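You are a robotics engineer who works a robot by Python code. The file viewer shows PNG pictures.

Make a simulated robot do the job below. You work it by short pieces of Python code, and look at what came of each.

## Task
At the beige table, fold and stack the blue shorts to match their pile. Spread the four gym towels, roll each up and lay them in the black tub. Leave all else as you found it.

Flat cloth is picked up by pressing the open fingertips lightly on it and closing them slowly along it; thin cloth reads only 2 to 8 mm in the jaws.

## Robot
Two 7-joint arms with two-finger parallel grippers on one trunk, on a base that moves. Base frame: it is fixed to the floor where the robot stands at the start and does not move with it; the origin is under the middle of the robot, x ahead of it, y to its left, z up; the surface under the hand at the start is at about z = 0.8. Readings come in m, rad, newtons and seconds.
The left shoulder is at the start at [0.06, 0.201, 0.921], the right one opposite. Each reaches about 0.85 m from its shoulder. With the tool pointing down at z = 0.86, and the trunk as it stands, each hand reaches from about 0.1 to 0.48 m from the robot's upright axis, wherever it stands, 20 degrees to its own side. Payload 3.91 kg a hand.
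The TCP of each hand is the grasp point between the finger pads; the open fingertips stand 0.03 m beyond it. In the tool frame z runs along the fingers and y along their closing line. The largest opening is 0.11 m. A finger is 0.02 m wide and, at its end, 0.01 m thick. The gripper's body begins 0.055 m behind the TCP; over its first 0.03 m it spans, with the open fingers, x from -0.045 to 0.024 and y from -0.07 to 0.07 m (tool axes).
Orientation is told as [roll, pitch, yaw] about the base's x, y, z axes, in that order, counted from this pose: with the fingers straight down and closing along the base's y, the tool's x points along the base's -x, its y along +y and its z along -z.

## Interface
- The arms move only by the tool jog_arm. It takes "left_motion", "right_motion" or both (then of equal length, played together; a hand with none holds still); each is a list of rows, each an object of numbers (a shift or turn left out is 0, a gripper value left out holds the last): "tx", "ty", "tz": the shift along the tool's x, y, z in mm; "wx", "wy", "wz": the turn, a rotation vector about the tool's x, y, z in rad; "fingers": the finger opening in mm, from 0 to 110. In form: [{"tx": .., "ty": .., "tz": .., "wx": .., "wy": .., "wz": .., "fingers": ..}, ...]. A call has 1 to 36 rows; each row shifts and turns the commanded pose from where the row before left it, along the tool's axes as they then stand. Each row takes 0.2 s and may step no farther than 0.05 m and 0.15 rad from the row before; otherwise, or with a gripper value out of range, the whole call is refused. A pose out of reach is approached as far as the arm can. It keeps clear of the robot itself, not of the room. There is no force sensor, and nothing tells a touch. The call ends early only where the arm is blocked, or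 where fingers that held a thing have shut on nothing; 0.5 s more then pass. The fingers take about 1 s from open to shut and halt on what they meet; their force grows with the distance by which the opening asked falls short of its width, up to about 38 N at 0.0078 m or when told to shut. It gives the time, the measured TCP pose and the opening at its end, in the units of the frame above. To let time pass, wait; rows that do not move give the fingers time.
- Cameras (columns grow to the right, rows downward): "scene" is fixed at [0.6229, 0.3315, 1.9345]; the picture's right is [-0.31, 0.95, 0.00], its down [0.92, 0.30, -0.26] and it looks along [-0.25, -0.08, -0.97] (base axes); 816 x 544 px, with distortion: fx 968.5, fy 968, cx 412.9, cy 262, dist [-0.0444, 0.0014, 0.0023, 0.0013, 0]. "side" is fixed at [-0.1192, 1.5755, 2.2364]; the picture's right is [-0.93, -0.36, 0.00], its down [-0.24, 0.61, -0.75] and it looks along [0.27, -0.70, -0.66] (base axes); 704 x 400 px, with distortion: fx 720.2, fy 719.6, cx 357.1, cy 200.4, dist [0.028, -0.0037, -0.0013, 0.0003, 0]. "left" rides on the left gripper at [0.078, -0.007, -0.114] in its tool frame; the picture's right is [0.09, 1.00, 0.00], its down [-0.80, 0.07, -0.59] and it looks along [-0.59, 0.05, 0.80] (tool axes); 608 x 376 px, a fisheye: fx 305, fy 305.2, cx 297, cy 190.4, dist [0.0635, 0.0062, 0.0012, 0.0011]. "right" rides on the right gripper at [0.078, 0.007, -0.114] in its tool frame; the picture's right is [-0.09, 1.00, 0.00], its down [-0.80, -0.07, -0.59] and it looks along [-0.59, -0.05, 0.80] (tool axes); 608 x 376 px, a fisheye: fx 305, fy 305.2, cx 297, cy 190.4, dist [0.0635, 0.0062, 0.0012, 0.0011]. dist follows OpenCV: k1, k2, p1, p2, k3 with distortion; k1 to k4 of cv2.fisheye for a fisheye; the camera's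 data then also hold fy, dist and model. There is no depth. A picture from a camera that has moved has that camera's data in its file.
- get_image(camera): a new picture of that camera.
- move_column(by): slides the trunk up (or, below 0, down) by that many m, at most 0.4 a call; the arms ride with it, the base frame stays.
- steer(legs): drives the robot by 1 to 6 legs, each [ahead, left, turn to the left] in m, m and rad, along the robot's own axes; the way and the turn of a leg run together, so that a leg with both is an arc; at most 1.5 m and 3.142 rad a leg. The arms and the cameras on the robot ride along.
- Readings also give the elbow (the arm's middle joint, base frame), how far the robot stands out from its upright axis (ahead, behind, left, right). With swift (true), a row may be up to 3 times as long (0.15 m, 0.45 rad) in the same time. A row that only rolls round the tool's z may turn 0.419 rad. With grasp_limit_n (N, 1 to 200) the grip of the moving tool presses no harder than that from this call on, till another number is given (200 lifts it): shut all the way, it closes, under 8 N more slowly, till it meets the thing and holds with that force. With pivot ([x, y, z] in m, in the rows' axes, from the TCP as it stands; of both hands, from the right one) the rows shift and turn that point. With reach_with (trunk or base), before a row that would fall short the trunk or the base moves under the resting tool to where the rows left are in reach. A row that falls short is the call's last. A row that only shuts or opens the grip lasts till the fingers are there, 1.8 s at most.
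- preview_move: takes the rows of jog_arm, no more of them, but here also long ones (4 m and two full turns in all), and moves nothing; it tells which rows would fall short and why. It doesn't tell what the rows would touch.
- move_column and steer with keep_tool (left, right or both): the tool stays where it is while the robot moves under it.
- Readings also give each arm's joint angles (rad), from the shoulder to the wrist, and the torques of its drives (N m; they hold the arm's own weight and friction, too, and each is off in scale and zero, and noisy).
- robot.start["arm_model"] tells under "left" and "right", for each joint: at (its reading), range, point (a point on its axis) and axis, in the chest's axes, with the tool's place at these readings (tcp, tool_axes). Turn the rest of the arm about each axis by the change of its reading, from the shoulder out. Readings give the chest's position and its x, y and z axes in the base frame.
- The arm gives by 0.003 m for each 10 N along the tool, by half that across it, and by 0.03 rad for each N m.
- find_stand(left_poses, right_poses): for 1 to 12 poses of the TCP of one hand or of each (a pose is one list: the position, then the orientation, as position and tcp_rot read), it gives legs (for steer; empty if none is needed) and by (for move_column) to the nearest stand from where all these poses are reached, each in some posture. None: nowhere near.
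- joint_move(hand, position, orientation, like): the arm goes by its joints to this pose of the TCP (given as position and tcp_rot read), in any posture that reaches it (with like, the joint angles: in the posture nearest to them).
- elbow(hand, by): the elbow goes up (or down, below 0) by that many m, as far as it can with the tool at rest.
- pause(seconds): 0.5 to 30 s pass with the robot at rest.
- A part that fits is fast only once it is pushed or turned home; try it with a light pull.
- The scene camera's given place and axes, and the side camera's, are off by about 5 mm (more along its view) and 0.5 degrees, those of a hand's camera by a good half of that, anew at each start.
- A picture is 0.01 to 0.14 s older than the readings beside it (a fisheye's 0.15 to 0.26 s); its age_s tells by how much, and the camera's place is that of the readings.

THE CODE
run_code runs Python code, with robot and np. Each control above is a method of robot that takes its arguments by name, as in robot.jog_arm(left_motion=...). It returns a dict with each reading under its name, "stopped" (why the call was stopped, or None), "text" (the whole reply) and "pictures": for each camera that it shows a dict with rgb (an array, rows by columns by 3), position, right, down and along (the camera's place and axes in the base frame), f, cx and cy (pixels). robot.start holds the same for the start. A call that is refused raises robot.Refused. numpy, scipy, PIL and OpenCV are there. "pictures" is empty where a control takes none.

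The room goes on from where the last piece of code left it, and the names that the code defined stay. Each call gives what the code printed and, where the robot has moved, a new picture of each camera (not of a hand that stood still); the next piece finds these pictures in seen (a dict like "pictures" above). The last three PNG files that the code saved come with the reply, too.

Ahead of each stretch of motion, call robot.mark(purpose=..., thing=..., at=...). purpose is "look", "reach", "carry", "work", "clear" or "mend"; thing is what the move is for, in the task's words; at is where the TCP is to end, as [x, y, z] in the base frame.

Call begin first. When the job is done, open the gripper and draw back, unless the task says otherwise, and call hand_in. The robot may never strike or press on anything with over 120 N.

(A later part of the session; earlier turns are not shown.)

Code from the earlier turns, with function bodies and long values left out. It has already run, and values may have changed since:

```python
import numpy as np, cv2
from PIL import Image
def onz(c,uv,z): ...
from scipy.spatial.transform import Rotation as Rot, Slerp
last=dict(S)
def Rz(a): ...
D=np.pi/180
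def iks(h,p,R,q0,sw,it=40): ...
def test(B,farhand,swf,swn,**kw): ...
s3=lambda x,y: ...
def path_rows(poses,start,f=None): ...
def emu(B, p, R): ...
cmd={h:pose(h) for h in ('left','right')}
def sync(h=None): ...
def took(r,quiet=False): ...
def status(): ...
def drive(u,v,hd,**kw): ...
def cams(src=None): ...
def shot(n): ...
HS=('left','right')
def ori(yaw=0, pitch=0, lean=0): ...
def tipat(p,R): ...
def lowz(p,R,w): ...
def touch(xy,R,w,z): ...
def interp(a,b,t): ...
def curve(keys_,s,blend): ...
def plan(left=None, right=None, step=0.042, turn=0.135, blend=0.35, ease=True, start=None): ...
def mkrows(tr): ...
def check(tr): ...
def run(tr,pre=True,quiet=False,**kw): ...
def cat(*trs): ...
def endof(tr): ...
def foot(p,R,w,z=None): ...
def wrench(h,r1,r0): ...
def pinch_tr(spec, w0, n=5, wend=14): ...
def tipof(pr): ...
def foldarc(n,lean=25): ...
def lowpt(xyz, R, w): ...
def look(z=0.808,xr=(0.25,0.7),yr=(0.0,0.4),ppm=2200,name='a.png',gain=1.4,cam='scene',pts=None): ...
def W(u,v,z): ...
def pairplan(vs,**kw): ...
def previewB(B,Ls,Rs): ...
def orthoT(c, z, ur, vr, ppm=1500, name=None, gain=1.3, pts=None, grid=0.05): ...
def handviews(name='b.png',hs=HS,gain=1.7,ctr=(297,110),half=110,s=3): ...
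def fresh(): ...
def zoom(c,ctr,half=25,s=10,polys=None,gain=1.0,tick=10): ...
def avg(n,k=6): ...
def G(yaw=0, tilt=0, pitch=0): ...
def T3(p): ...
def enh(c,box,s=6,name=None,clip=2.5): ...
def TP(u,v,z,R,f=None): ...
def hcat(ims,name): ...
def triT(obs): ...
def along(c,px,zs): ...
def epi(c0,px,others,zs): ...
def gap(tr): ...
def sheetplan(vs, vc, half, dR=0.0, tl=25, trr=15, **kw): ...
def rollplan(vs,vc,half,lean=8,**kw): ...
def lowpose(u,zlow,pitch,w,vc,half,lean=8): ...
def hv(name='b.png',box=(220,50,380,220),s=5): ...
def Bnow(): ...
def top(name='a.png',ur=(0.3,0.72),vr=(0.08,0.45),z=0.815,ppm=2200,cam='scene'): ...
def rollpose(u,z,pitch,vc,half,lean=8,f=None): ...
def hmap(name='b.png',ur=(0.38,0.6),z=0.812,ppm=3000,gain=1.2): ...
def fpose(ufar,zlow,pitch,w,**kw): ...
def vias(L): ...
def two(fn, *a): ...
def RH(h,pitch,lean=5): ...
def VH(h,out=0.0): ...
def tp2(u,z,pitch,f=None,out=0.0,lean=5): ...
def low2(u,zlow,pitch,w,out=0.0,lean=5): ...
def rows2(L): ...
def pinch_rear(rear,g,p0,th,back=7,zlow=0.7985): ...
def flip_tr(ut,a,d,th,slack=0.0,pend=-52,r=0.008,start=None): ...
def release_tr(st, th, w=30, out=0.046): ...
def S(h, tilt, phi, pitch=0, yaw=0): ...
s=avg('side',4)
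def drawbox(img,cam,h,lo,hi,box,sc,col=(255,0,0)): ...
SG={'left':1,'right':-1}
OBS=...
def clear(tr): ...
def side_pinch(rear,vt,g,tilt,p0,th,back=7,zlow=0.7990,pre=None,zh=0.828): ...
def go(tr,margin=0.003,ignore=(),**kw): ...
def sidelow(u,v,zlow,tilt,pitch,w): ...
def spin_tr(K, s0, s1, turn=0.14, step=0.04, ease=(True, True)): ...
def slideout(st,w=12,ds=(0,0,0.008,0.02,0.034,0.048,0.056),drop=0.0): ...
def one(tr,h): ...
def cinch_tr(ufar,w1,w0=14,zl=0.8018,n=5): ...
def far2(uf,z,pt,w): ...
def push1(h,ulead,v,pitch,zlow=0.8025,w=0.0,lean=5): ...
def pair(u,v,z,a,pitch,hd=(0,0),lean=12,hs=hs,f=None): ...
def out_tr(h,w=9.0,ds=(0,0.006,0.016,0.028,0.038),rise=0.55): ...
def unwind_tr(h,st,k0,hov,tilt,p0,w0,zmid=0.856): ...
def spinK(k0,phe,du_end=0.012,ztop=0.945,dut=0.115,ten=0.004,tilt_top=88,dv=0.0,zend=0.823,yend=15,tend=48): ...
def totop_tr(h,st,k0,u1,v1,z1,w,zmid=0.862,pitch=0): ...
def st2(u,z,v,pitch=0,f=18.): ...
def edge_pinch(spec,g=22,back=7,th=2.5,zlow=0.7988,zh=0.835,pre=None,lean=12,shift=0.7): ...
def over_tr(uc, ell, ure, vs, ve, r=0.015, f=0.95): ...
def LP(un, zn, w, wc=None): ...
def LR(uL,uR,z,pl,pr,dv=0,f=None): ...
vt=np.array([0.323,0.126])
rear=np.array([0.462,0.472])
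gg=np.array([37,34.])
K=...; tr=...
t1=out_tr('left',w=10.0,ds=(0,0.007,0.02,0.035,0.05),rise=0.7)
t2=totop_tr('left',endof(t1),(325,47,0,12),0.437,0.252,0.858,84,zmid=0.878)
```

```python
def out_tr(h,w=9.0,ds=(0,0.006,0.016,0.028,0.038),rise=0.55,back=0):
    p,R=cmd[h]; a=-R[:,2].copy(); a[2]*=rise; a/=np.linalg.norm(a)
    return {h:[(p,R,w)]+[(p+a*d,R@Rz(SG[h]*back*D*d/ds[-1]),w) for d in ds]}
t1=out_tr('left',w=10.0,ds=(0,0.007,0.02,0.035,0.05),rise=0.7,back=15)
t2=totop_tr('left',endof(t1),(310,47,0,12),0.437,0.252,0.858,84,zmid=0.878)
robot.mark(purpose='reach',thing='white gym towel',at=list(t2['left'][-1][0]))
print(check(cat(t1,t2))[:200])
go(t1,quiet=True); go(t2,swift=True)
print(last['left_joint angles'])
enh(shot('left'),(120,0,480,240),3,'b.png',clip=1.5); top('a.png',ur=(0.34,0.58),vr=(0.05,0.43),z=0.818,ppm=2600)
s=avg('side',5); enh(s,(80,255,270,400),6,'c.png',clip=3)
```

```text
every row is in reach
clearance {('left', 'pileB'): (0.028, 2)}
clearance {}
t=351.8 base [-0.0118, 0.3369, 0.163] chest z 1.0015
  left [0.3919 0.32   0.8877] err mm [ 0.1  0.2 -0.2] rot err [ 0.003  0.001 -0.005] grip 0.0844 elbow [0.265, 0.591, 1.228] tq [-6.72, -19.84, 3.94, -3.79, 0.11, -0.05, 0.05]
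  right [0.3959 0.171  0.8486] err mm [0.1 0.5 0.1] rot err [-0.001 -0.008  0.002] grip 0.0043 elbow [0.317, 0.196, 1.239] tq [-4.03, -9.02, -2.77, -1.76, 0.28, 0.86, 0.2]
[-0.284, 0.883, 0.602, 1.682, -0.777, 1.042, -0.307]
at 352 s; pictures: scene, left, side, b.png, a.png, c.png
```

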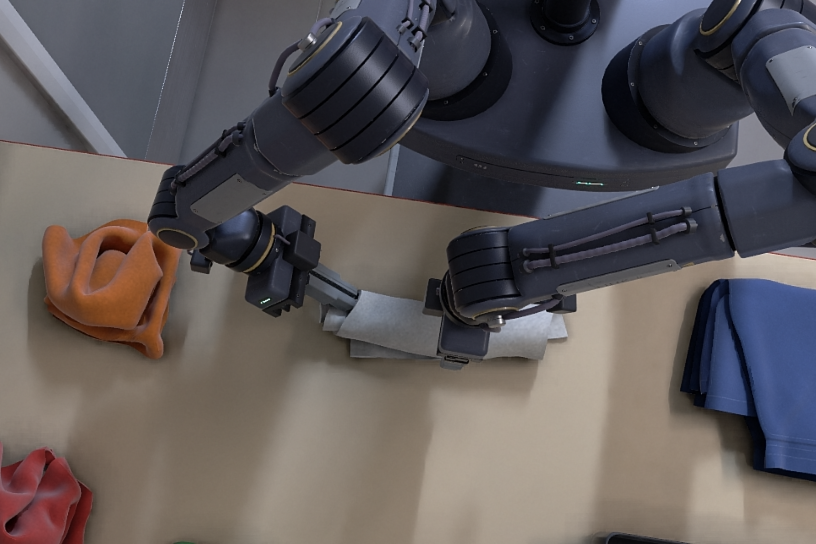

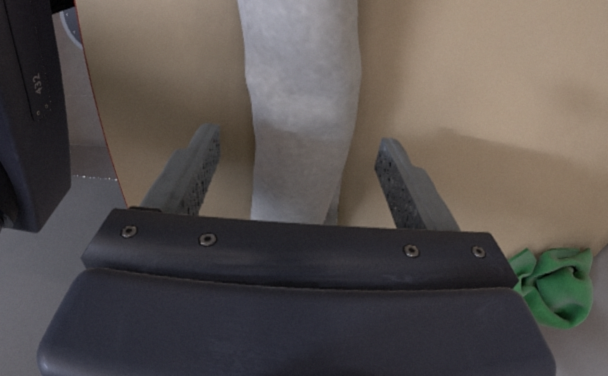

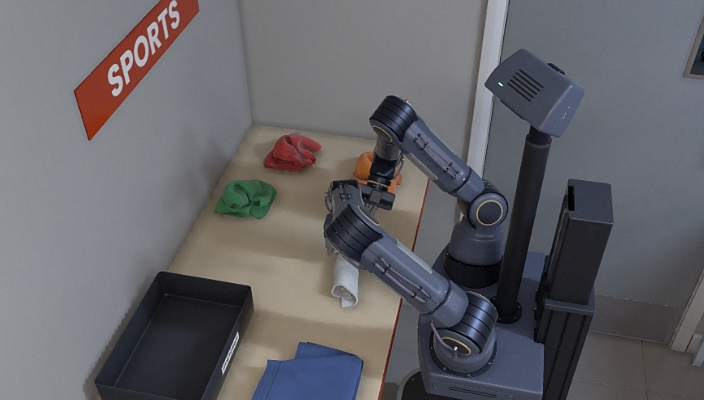

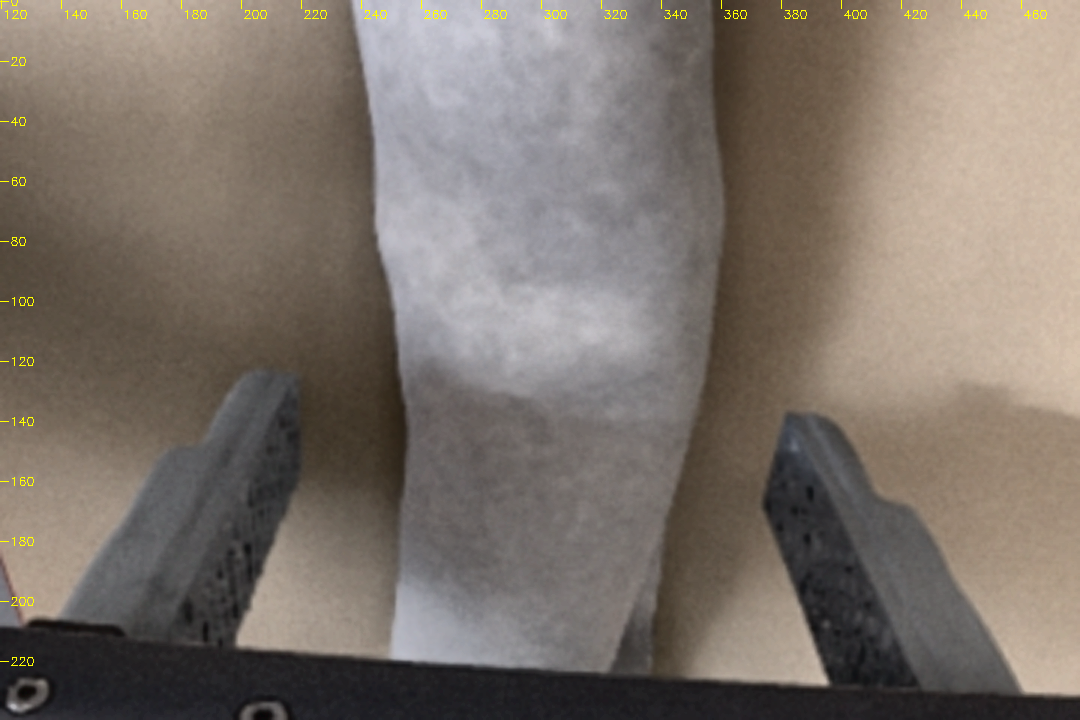

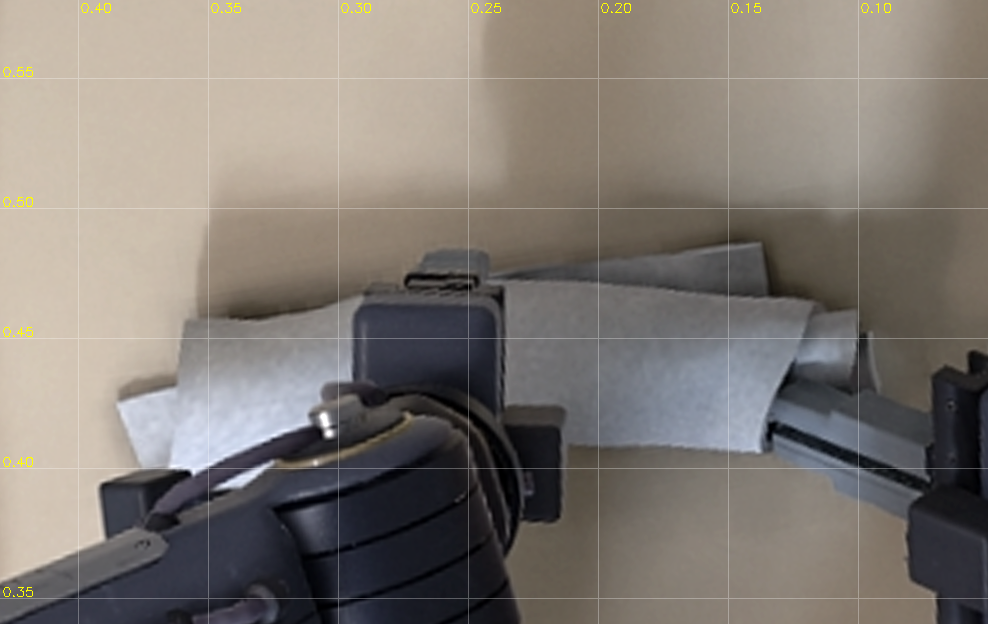

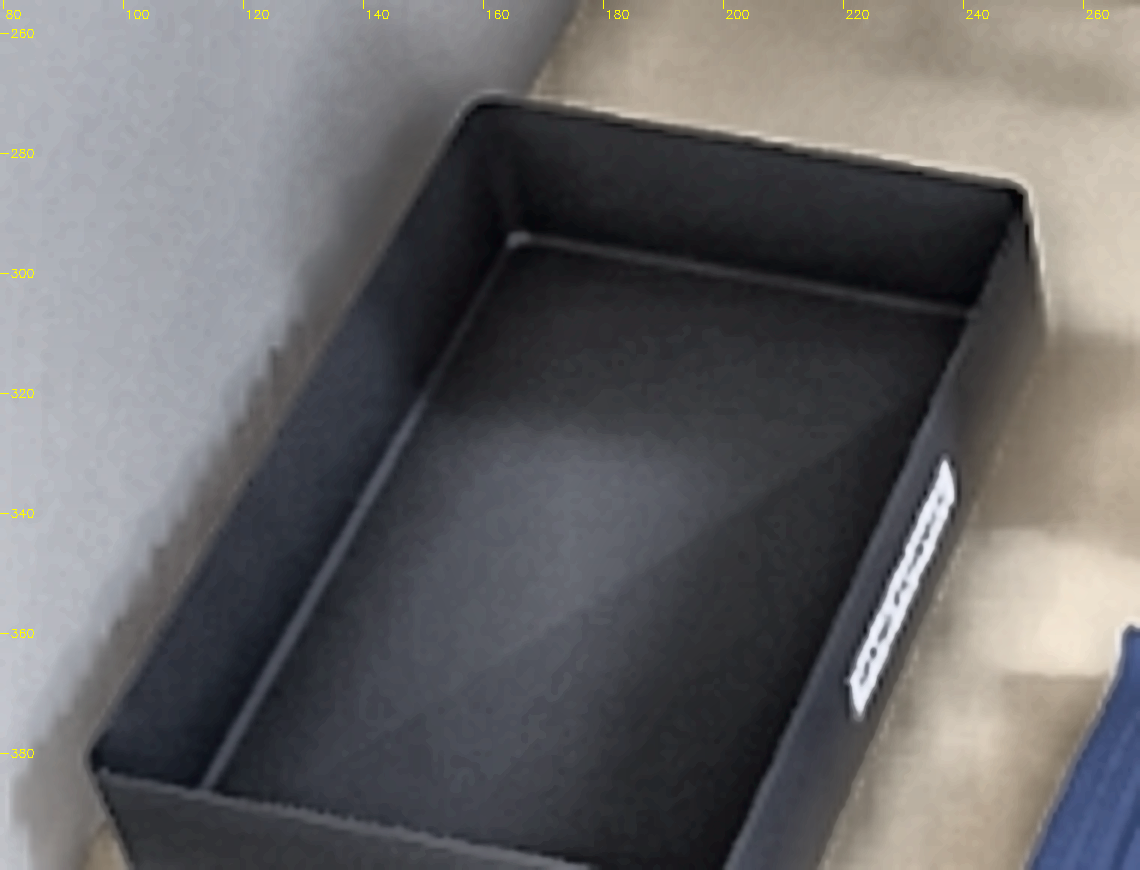

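```python
import inspect
status()
for c in ['scene','side','left','right']:
    try:
        shot(c)
    except Exception as e:
        print(c,e)
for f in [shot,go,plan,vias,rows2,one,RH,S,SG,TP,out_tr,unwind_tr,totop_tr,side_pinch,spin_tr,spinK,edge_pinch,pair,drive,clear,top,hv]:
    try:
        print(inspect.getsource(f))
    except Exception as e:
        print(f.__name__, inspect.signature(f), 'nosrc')
print(OBS)
```

```text
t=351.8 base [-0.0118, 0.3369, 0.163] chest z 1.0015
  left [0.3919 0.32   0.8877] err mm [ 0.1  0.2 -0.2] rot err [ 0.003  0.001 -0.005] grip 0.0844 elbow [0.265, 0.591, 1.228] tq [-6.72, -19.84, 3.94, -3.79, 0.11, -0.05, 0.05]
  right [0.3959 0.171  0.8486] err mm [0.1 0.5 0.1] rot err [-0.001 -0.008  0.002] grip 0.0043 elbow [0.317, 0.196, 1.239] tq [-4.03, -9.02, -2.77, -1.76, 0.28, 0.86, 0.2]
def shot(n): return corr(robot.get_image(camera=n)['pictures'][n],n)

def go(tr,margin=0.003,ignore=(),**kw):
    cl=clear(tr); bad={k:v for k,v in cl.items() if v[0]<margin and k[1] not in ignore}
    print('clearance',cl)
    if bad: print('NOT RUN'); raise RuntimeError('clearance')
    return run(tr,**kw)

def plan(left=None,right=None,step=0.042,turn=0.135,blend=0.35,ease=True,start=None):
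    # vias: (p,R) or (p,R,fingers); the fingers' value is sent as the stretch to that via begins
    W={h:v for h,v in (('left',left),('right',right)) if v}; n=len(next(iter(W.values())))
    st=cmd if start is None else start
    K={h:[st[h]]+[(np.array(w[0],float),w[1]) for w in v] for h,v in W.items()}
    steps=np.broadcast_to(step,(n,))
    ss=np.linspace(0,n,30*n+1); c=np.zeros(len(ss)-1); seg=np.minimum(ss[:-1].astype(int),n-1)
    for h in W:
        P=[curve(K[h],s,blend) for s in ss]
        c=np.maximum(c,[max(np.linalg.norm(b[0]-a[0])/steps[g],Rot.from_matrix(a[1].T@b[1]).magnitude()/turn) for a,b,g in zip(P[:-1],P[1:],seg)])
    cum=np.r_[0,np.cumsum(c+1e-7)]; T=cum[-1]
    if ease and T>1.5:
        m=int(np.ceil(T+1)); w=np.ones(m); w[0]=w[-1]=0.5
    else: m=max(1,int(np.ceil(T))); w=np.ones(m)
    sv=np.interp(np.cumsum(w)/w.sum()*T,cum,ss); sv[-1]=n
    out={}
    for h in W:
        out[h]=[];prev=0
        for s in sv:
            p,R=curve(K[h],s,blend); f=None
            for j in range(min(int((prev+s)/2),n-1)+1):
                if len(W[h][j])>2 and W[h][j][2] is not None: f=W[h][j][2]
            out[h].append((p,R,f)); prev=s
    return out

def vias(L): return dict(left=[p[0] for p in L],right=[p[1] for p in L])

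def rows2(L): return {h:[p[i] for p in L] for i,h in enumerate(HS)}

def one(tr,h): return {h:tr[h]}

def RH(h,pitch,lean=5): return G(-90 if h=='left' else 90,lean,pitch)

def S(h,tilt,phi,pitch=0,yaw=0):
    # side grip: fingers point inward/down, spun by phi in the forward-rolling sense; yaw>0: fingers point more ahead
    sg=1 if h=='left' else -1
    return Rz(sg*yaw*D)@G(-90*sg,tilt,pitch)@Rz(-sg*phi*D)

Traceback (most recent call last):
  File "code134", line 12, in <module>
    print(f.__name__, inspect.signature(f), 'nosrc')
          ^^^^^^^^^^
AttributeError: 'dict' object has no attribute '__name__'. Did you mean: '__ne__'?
at 352 s; pictures: none, as the robot has not moved
```

```python
cs=avg('scene'); Image.fromarray(cv2.resize(cs['rgb'],None,fx=1.6,fy=1.6,interpolation=cv2.INTER_CUBIC)).save('a.png')
cd=avg('side'); Image.fromarray(cv2.resize(cd['rgb'],None,fx=2,fy=2,interpolation=cv2.INTER_CUBIC)).save('b.png')
hcat([shot('left')['rgb'],shot('right')['rgb']],'c.png')
```

```text
at 352 s; pictures: a.png, b.png, c.png
```

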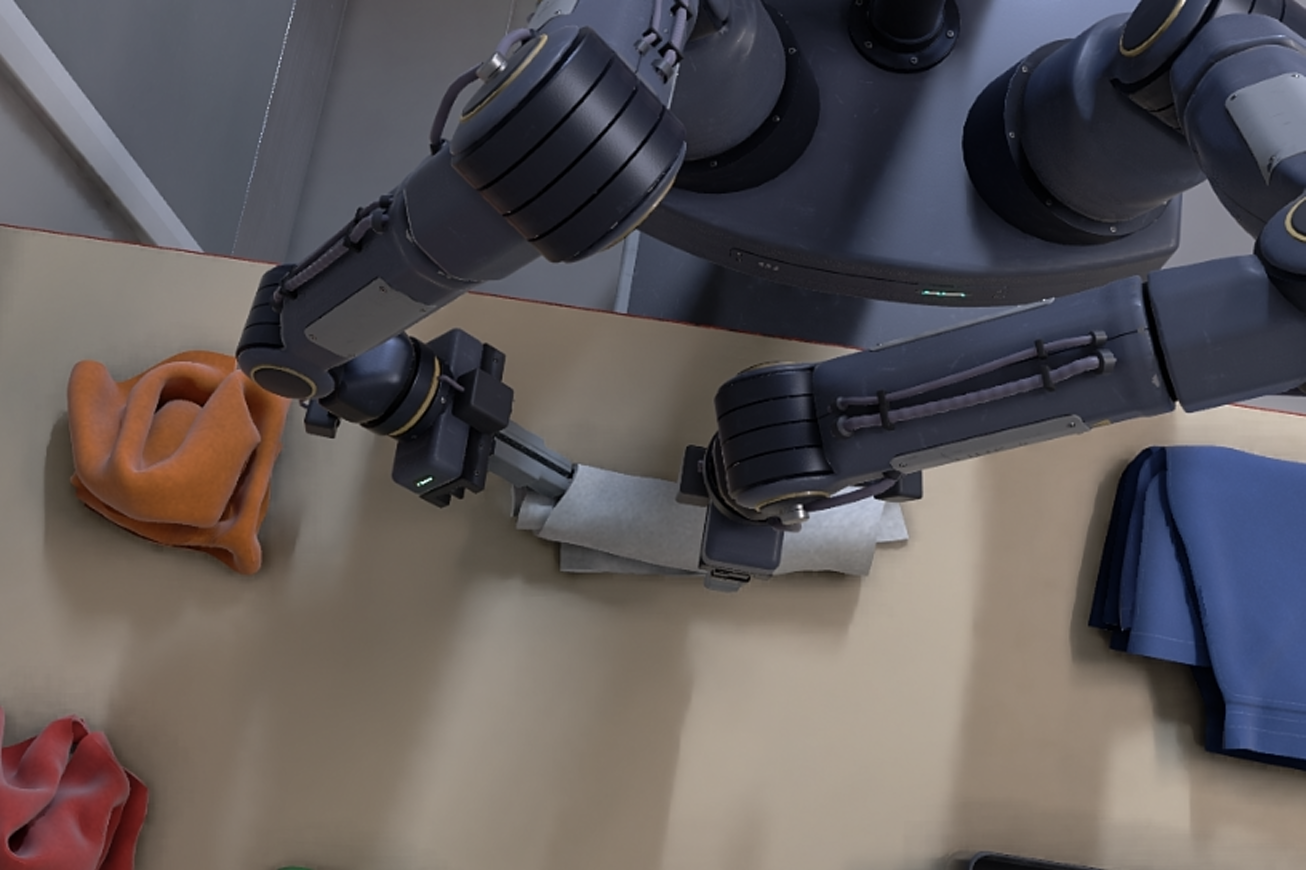

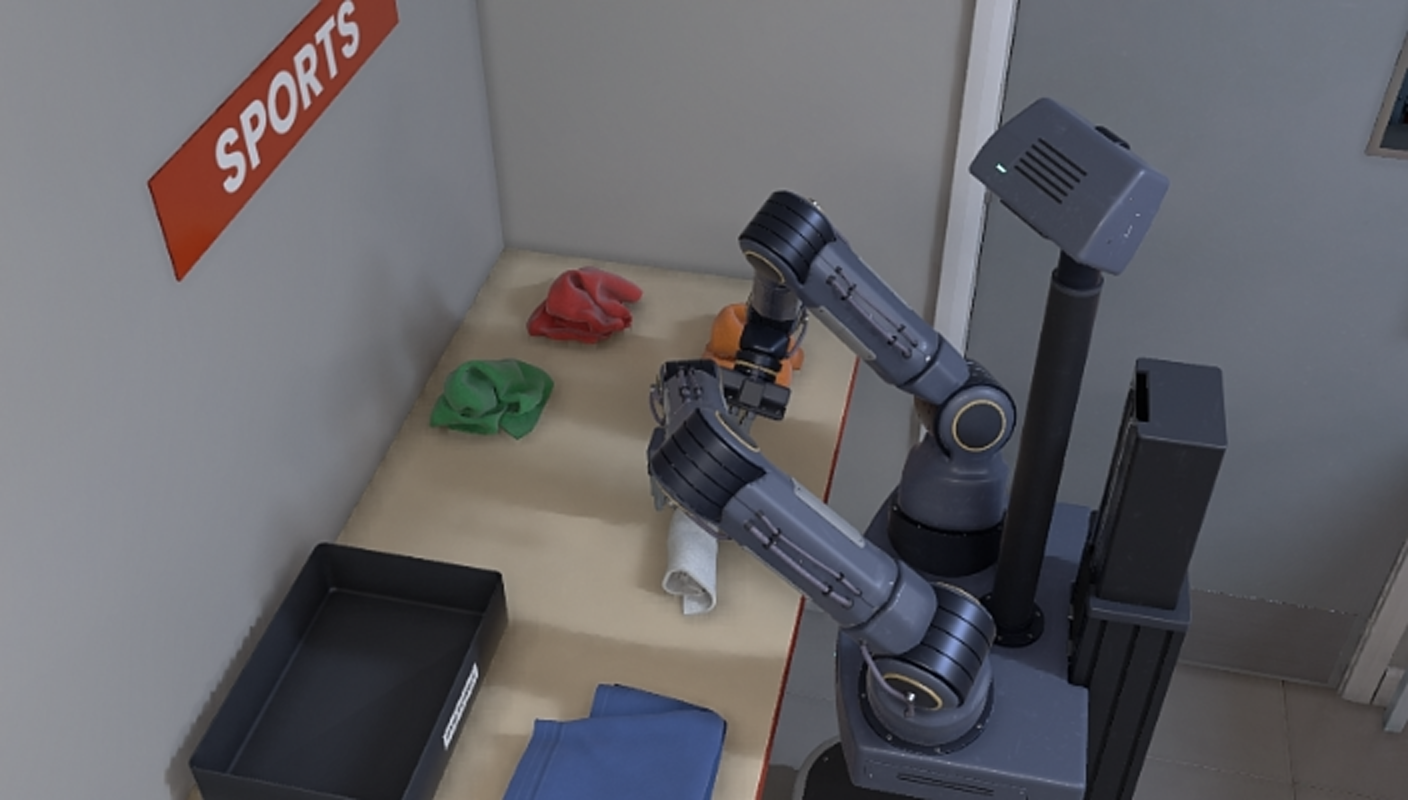

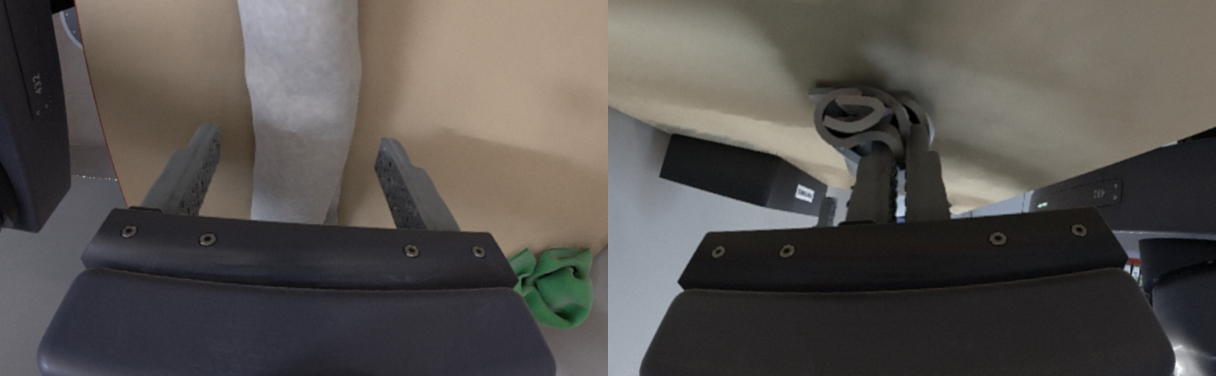

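```python
enh(cd,(80,255,270,400),7,'a.png',clip=3)
enh(cs,(560,480,816,544),5,'b.png',clip=3)
for nm,px,z in [('far-right',(159,272),0.888),('near-right',(251,286),0.888),('far-left',(95,382),0.888),('floor fr',(165,294),0.804)]:
    print(nm,T3(onz(cd,px,z)).round(3))
c=shot('left'); orthoT(c,0.825,(0.36,0.52),(0.2,0.42),4000,'c.png',gain=1.1,grid=0.02)
print(T3(tipof(cmd['left'])),T3(tipof(cmd['right'])))
```

```text
far-right [0.887 0.445 0.888]
near-right [0.643 0.441 0.888]
far-left [0.888 0.784 0.888]
floor fr [0.886 0.445 0.804]
[0.437 0.252 0.858] [0.4222 0.1279 0.828 ]
at 352 s; pictures: a.png, b.png, c.png
```

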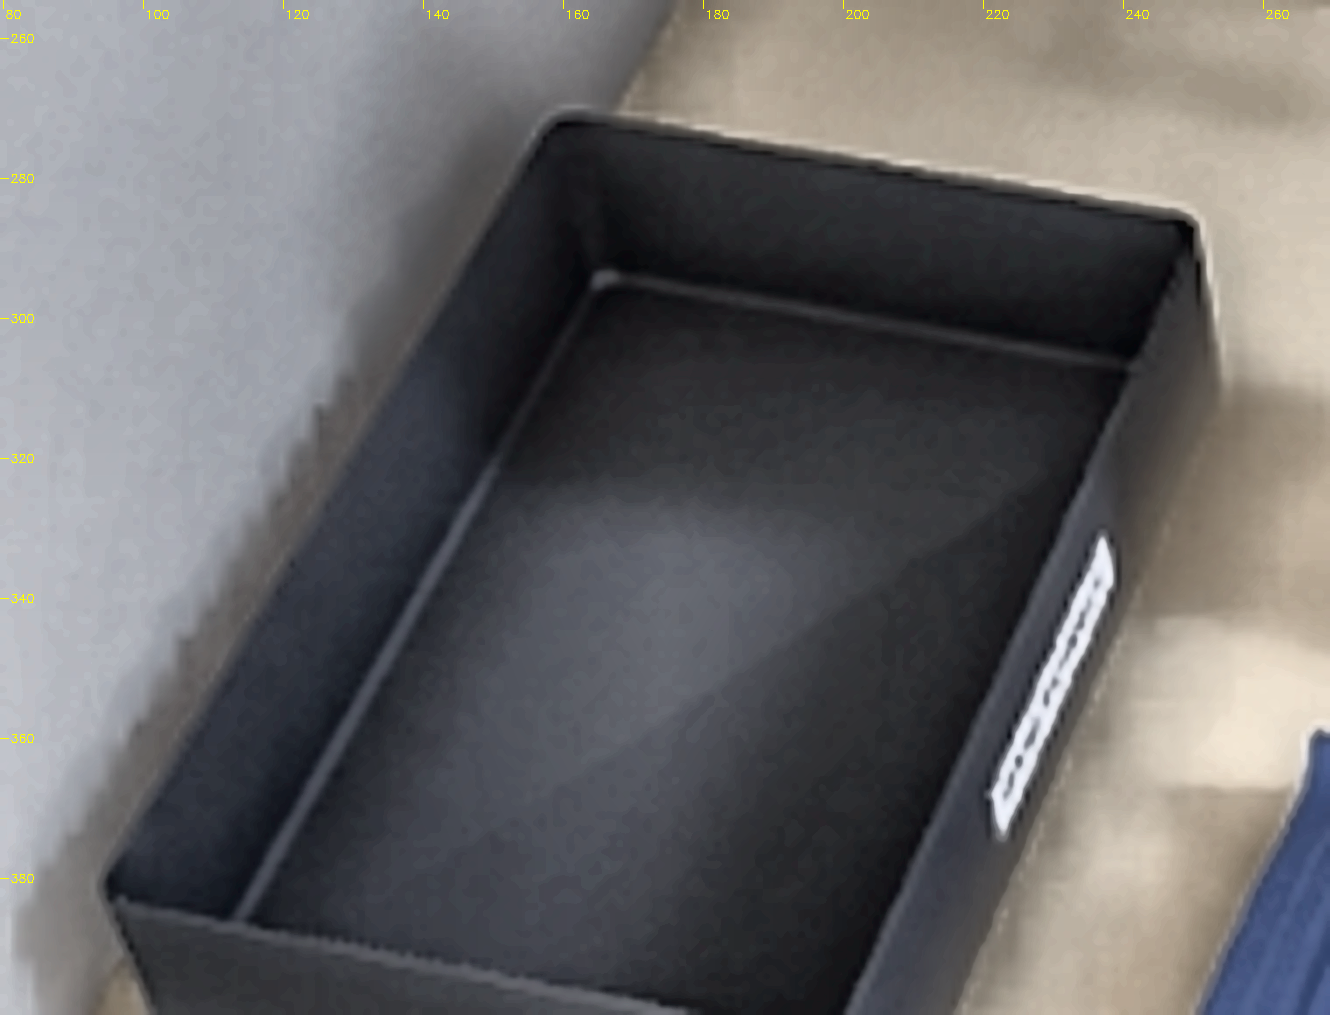

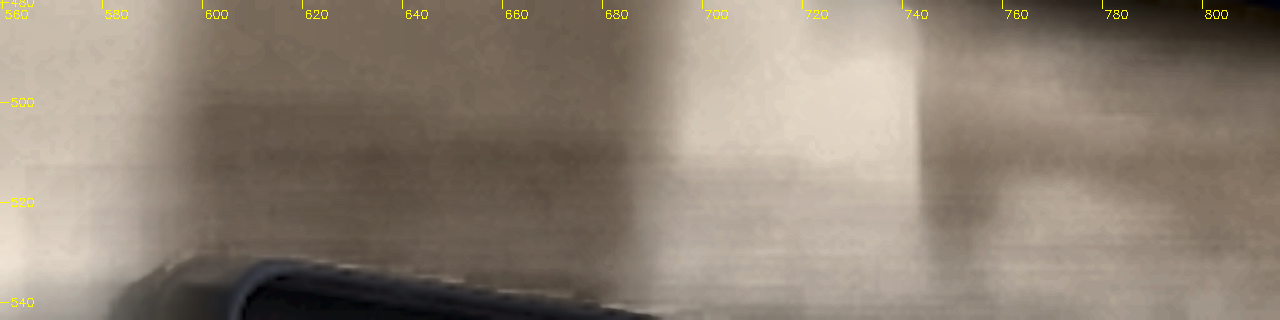

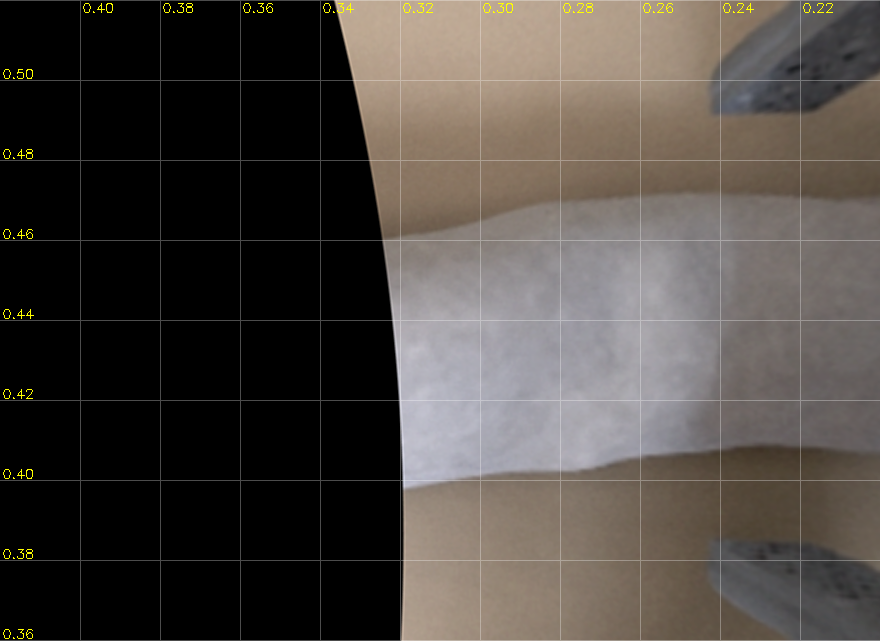

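```python
R=RH('left',0,5)
def lowP(h,u,v,zl,R,w,f='same'):
    p=tipat(W(u,v,0.8),R); p[2]+=zl-lowz(p,R,w); return (p,R,float(w) if f=='same' else f)
a=lowP('left',0.439,0.244,0.835,R,84); b=lowP('left',0.439,0.243,0.8025,R,84)
t1=plan(left=[a,b],step=0.025)
t2={'left':[lowP('left',0.437,0.243,0.8025,R,w) for w in (70,56,42,30,24)]+[lowP('left',0.437,0.243,0.8025,R,24,None)]}
robot.mark(purpose='reach',thing='rolled white towel',at=b[0].tolist())
go(cat(t1,t2),ignore=('table',))
top('a.png',ur=(0.3,0.56),vr=(0.05,0.42),z=0.825,ppm=2800)
hcat([shot('left')['rgb'],shot('right')['rgb']],'b.png')
enh(shot('side'),(310,220,400,320),8,'c.png',clip=1.5)
```

```text
clearance {}
STOPPED: stopped in row 10 (left hand): the held thing left the tool; the commanded pose is now the measured one
t=355.8 base [-0.0118, 0.3369, 0.163] chest z 1.0014
  left [0.3925 0.3114 0.8344] err mm [-0.7  0.4  1.1] rot err [ 0.004 -0.003  0.   ] grip 0.0258 elbow [0.286, 0.571, 1.207] tq [-5.8, -18.94, 3.85, -3.09, 0.04, 0.14, -0.01]
  right [0.3955 0.1715 0.8488] err mm [-0.3  1.   0.3] rot err [ 0.002 -0.01   0.004] grip 0.0043 elbow [0.317, 0.196, 1.239] tq [-4.22, -9.5, -3.05, -1.75, 0.29, 0.78, 0.22]
time: 355.8
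left_position: [0.3925, 0.3114, 0.8344]
left_tcp_rot: [0.004, -0.084, -1.414]
left_grip_width: 0.0258
left_joint angles: [-0.314, 0.984, 0.524, 1.698, -0.852, 0.922, -0.248]
left_joint torques: [-5.8, -18.94, 3.85, -3.09, 0.04, 0.14, -0.01]
left_elbow: [0.286, 0.571, 1.207]
right_position: [0.3955, 0.1715, 0.8488]
right_tcp_rot: [-0.395, -0.742, 2.066]
right_grip_width: 0.0043
right_joint angles: [-0.361, 0.862, -1.21, 2.08, 1.246, 1.422, 2.998]
right_joint torques: [-4.22, -9.5, -3.05, -1.75, 0.29, 0.78, 0.22]
right_elbow: [0.317, 0.196, 1.239]
left joints allow a turn about the t
Traceback (most recent call last):
  File "code139", line 8, in <module>
    go(cat(t1,t2),ignore=('table',))
    ~~^^^^^^^^^^^^^^^^^^^^^^^^^^^^^^
  File "code82", line 11, in go
    return run(tr,**kw)
  File "code13", line 68, in run
    status(); print(r['text'][:600]); sync(); raise RuntimeError('stopped')
                                              ^^^^^^^^^^^^^^^^^^^^^^^^^^^^^
RuntimeError: stopped
at 356 s; pictures: scene, left, side
```

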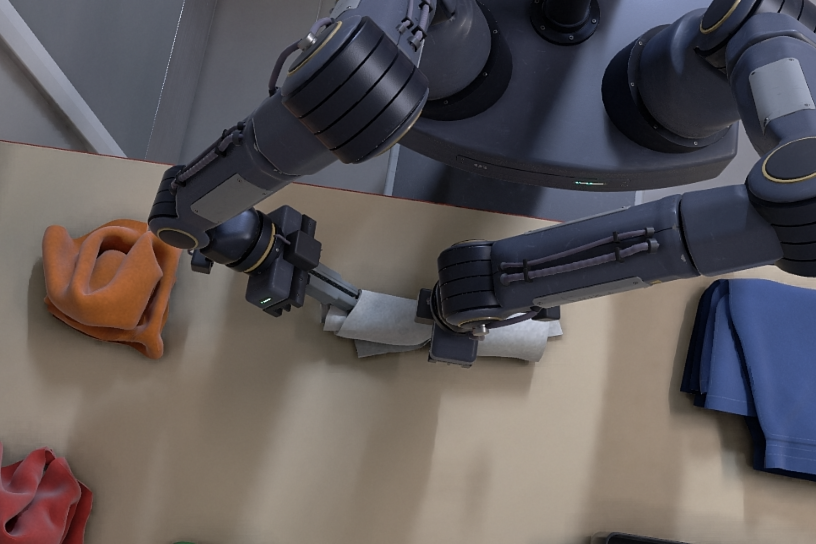

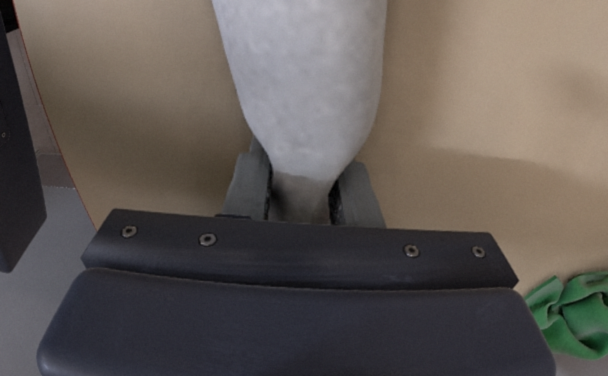

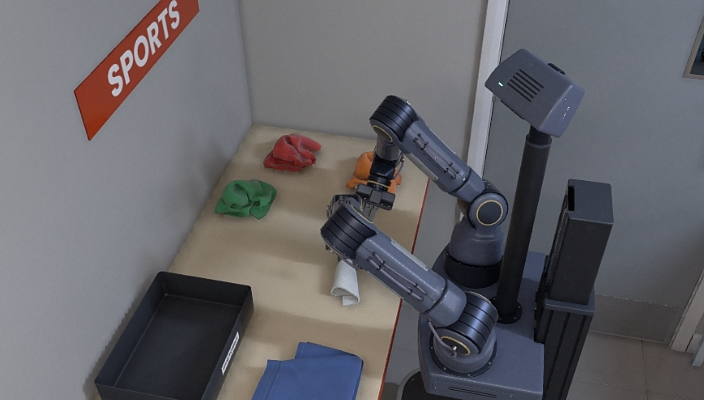

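```python
sync('left'); p,R=cmd['left']
robot.mark(purpose='reach',thing='rolled white towel',at=p.tolist())
r=run({'left':[(p,R,12.0)]},pre=False)
t=out_tr('right',w=10,back=15)
print(clear(t))
robot.mark(purpose='clear',thing='rolled white towel',at=t['right'][-1][0].tolist())
go(t,margin=0.001)
top('a.png',ur=(0.3,0.56),vr=(0.0,0.42),z=0.825,ppm=2600)
hcat([shot('left')['rgb'],shot('right')['rgb']],'b.png')
```

```text
t=356.8 base [-0.0118, 0.3369, 0.163] chest z 1.0015
  left [0.3932 0.3112 0.8346] err mm [ 0.7 -0.2  0.2] rot err [ 0.    -0.001  0.006] grip 0.0183 elbow [0.286, 0.571, 1.207] tq [-6.68, -18.64, 3.09, -2.27, 0.02, 0.15, -0.03]
  right [0.3955 0.1719 0.8488] err mm [0.  0.4 0. ] rot err [0. 0. 0.] grip 0.0043 elbow [0.317, 0.196, 1.239] tq [-3.62, -9.02, -3.2, -1.95, 0.32, 0.64, 0.18]
{('right', 'orange'): (-0.001, 3)}
clearance {('right', 'orange'): (-0.001, 3)}
NOT RUN
Traceback (most recent call last):
  File "code140", line 7, in <module>
    go(t,margin=0.001)
    ~~^^^^^^^^^^^^^^^^
  File "code82", line 10, in go
    if bad: print('NOT RUN'); raise RuntimeError('clearance')
                              ^^^^^^^^^^^^^^^^^^^^^^^^^^^^^^^
RuntimeError: clearance
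at 357 s; pictures: scene, left, side
```

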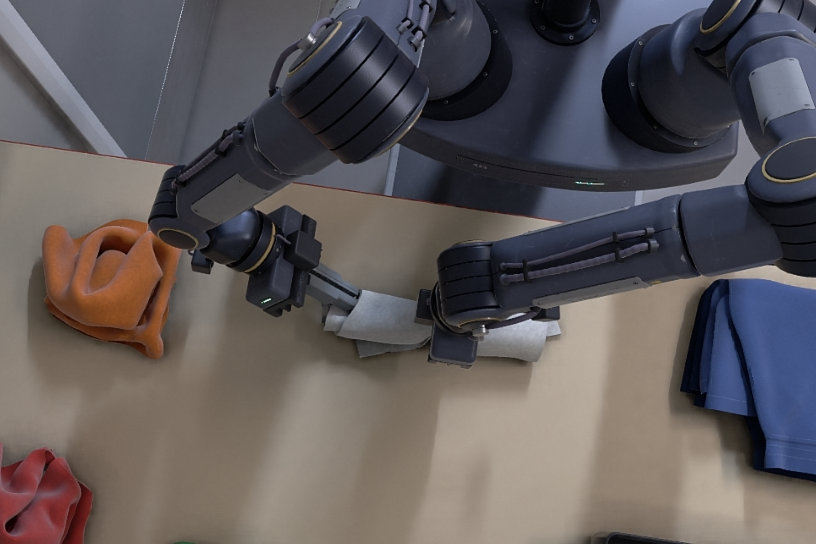

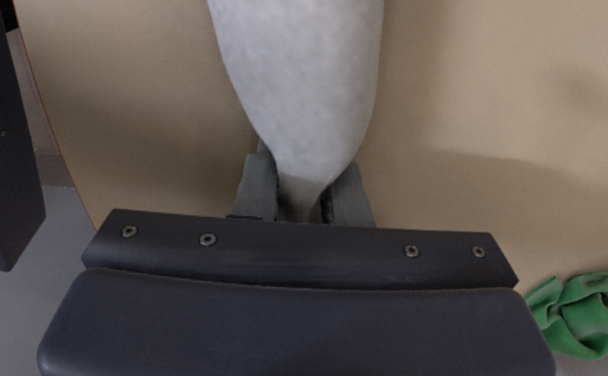

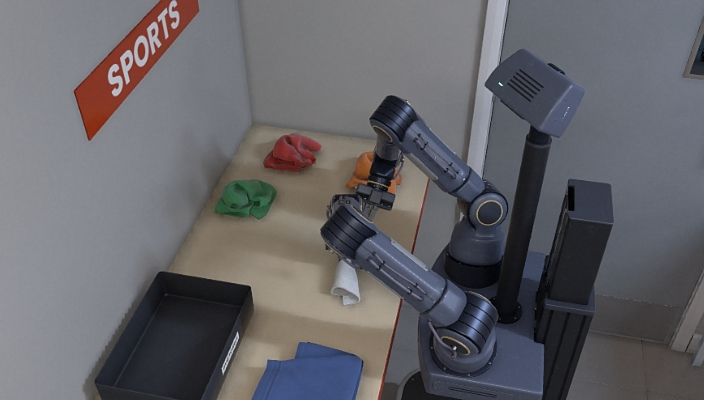

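```python
t=out_tr('right',w=10,back=15,rise=0.8,ds=(0,0.007,0.018,0.032,0.045))
print(clear(t))
robot.mark(purpose='clear',thing='rolled white towel',at=t['right'][-1][0].tolist())
go(t,margin=0.0)
top('a.png',ur=(0.3,0.56),vr=(0.0,0.42),z=0.825,ppm=2600)
hcat([shot('left')['rgb'],shot('right')['rgb']],'b.png')
```

```text
{('right', 'orange'): (0.0, 3)}
clearance {('right', 'orange'): (0.0, 3)}
t=363.8 base [-0.0118, 0.3369, 0.163] chest z 1.0015
  left [0.3932 0.3115 0.8346] err mm [0.7 0.1 0.2] rot err [ 0.    -0.001  0.006] grip 0.0183 elbow [0.285, 0.571, 1.207] tq [-6.27, -17.94, 3.65, -2.76, 0.12, 0.07, -0.03]
  right [0.3938 0.1356 0.8755] err mm [ 0.4  0.2 -0.1] rot err [ 0.001 -0.001 -0.003] grip 0.0104 elbow [0.302, 0.168, 1.257] tq [-4.63, -8.21, -2.15, -2.6, 0.41, 0.97, 0.1]
at 364 s; pictures: scene, right, side, a.png, b.png
```

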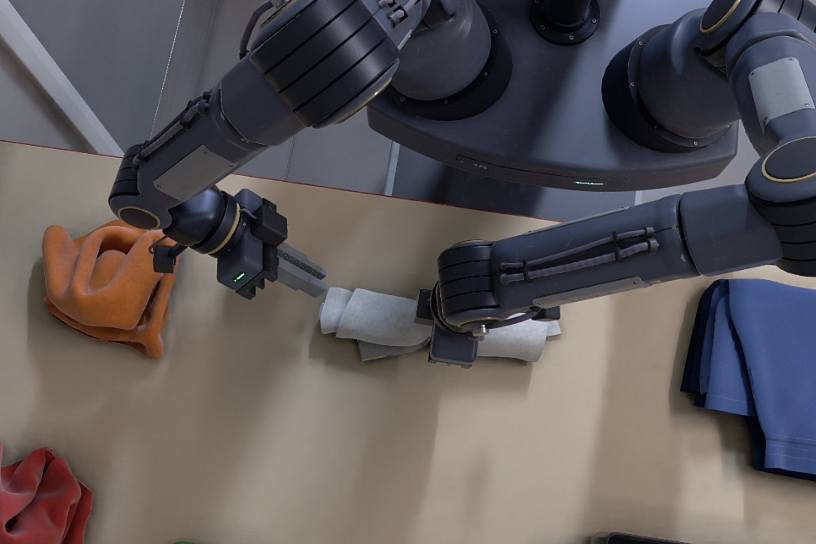

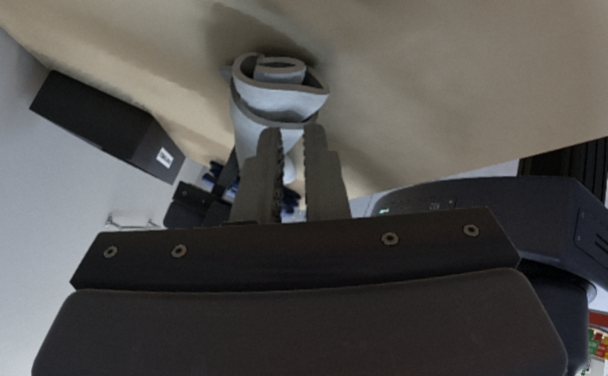

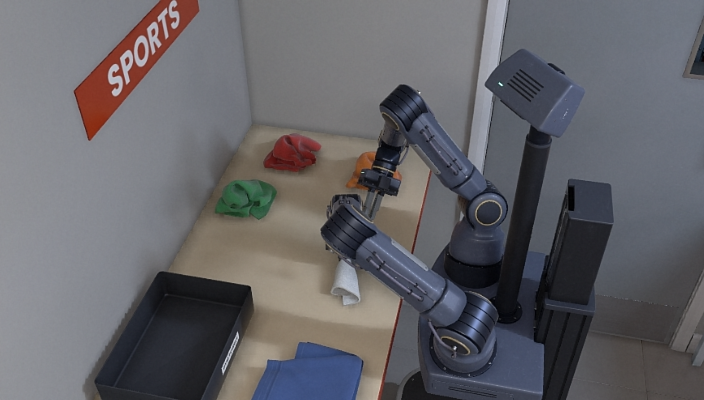

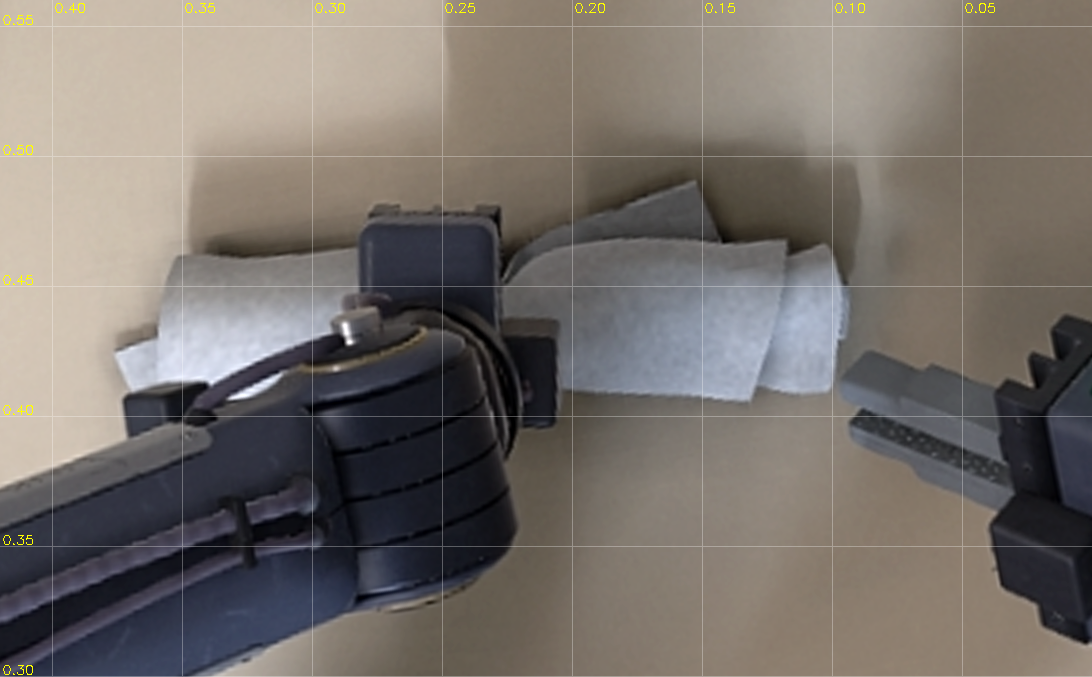

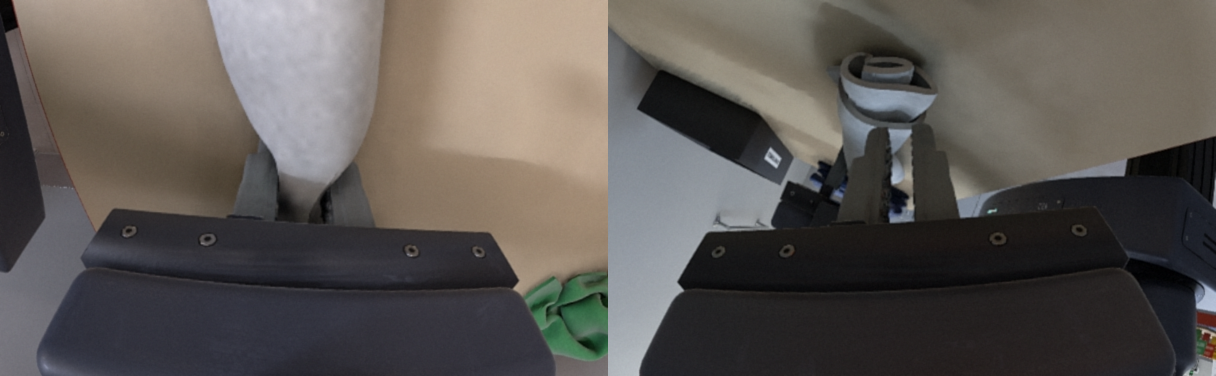

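```python
del OBS['tub']
OBS.update(tubN=((0.60,0.646),(0.44,0.79),0.889),tubF=((0.88,0.92),(0.44,0.79),0.889),tubR=((0.63,0.89),(0.40,0.45),0.889),tubL=((0.63,0.89),(0.78,0.83),0.889))
def resamp(L,n,st):
    # same path in n rows
    P=[st+(None,)]+list(L); m=len(L); out=[]
    for k in range(1,n+1):
        s=k*m/n; i=min(int(np.ceil(s-1e-9)),m); a,b=P[i-1],P[i]; t=s-(i-1)
        Rr=a[1]@Rot.from_rotvec(t*Rot.from_matrix(a[1].T@b[1]).as_rotvec()).as_matrix()
        f=None
        for x in P[1:i+1]:
            if x[2] is not None: f=x[2]
        out.append((a[0]+(b[0]-a[0])*t,Rr,f))
    return out
def both(tl,tr_,n=None,st=None):
    st=st or cmd; n=n or max(len(tl['left']),len(tr_['right']))
    return {'left':resamp(tl['left'],n,st['left']),'right':resamp(tr_['right'],n,st['right'])}
tl=plan(left=[TP(0.440,0.258,0.86,RH('left',0)),TP(0.50,0.36,0.955,RH('left',5)),TP(0.68,0.58,0.978,RH('left',17)),TP(0.752,0.622,0.962,RH('left',19))],step=[0.022,0.035,0.04,0.03])
u0,v0,z0=T3(tipof(cmd['right']))
K={'right':[(0,323,47,0,12,u0,v0,z0),(1,265,43,0,8,u0-0.004,v0-0.008,0.905),(2,110,24,0,0,0.42,0.115,0.965),(3,0,8,0,0,0.42,0.16,0.985)]}
tr_=spin_tr(K,0,3,turn=0.30); tr_={'right':[(p,R,36.0 if i>4 else None) for i,(p,R,_) in enumerate(tr_['right'])]}
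print(len(tl['left']),len(tr_['right']),Rot.from_matrix(cmd['right'][1].T@S('right',47,323,0,12)).magnitude())
t=both(tl,tr_)
print(clear(t)); print(check(t))
```

```text
18 21 0.010829509707691655
{}
every row is in reach
at 364 s; pictures: scene, side
```

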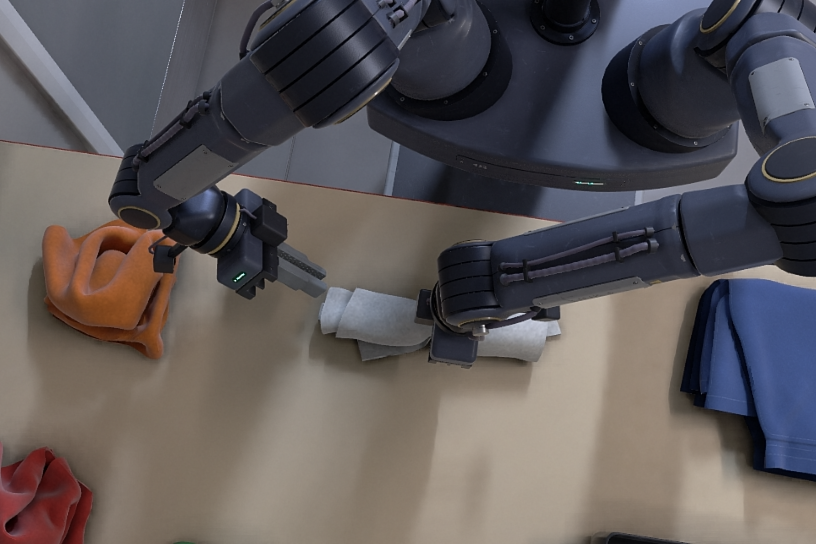

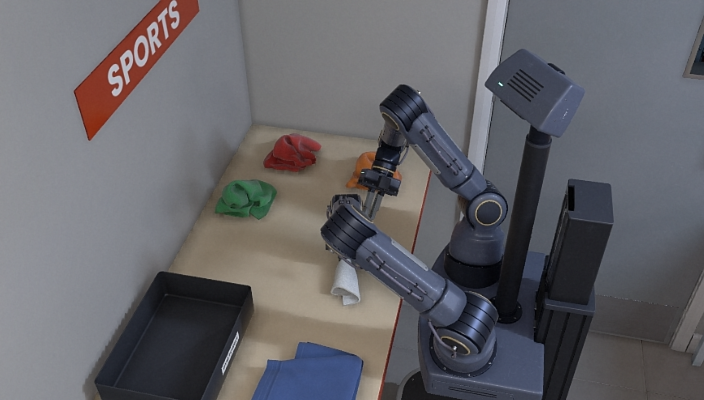

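```python
robot.mark(purpose='carry',thing='rolled white towel',at=t['left'][-1][0].tolist())
go(t,swift=True)
enh(avg('side',3),(80,200,330,400),5,'a.png',clip=2)
hcat([shot('left')['rgb'],shot('right')['rgb']],'b.png')
```

```text
clearance {}
t=369.4 base [-0.0118, 0.3369, 0.163] chest z 1.0014
  left [0.6344 0.7339 0.9895] err mm [-1.   0.9 -0.8] rot err [ 0.005 -0.002 -0.001] grip 0.0176 elbow [0.252, 0.724, 1.17] tq [-9.29, -27.5, 3.86, -5.27, 0.07, -0.35, 0.01]
  right [0.3909 0.2203 1.0146] err mm [ 0.4  0.7 -0.1] rot err [-0.006  0.004 -0.001] grip 0.0364 elbow [0.129, 0.066, 1.326] tq [-2.3, -4.03, 3.05, -4.79, 0.14, -0.15, 0.02]
at 370 s; pictures: scene, right, left, side, a.png, b.png
```

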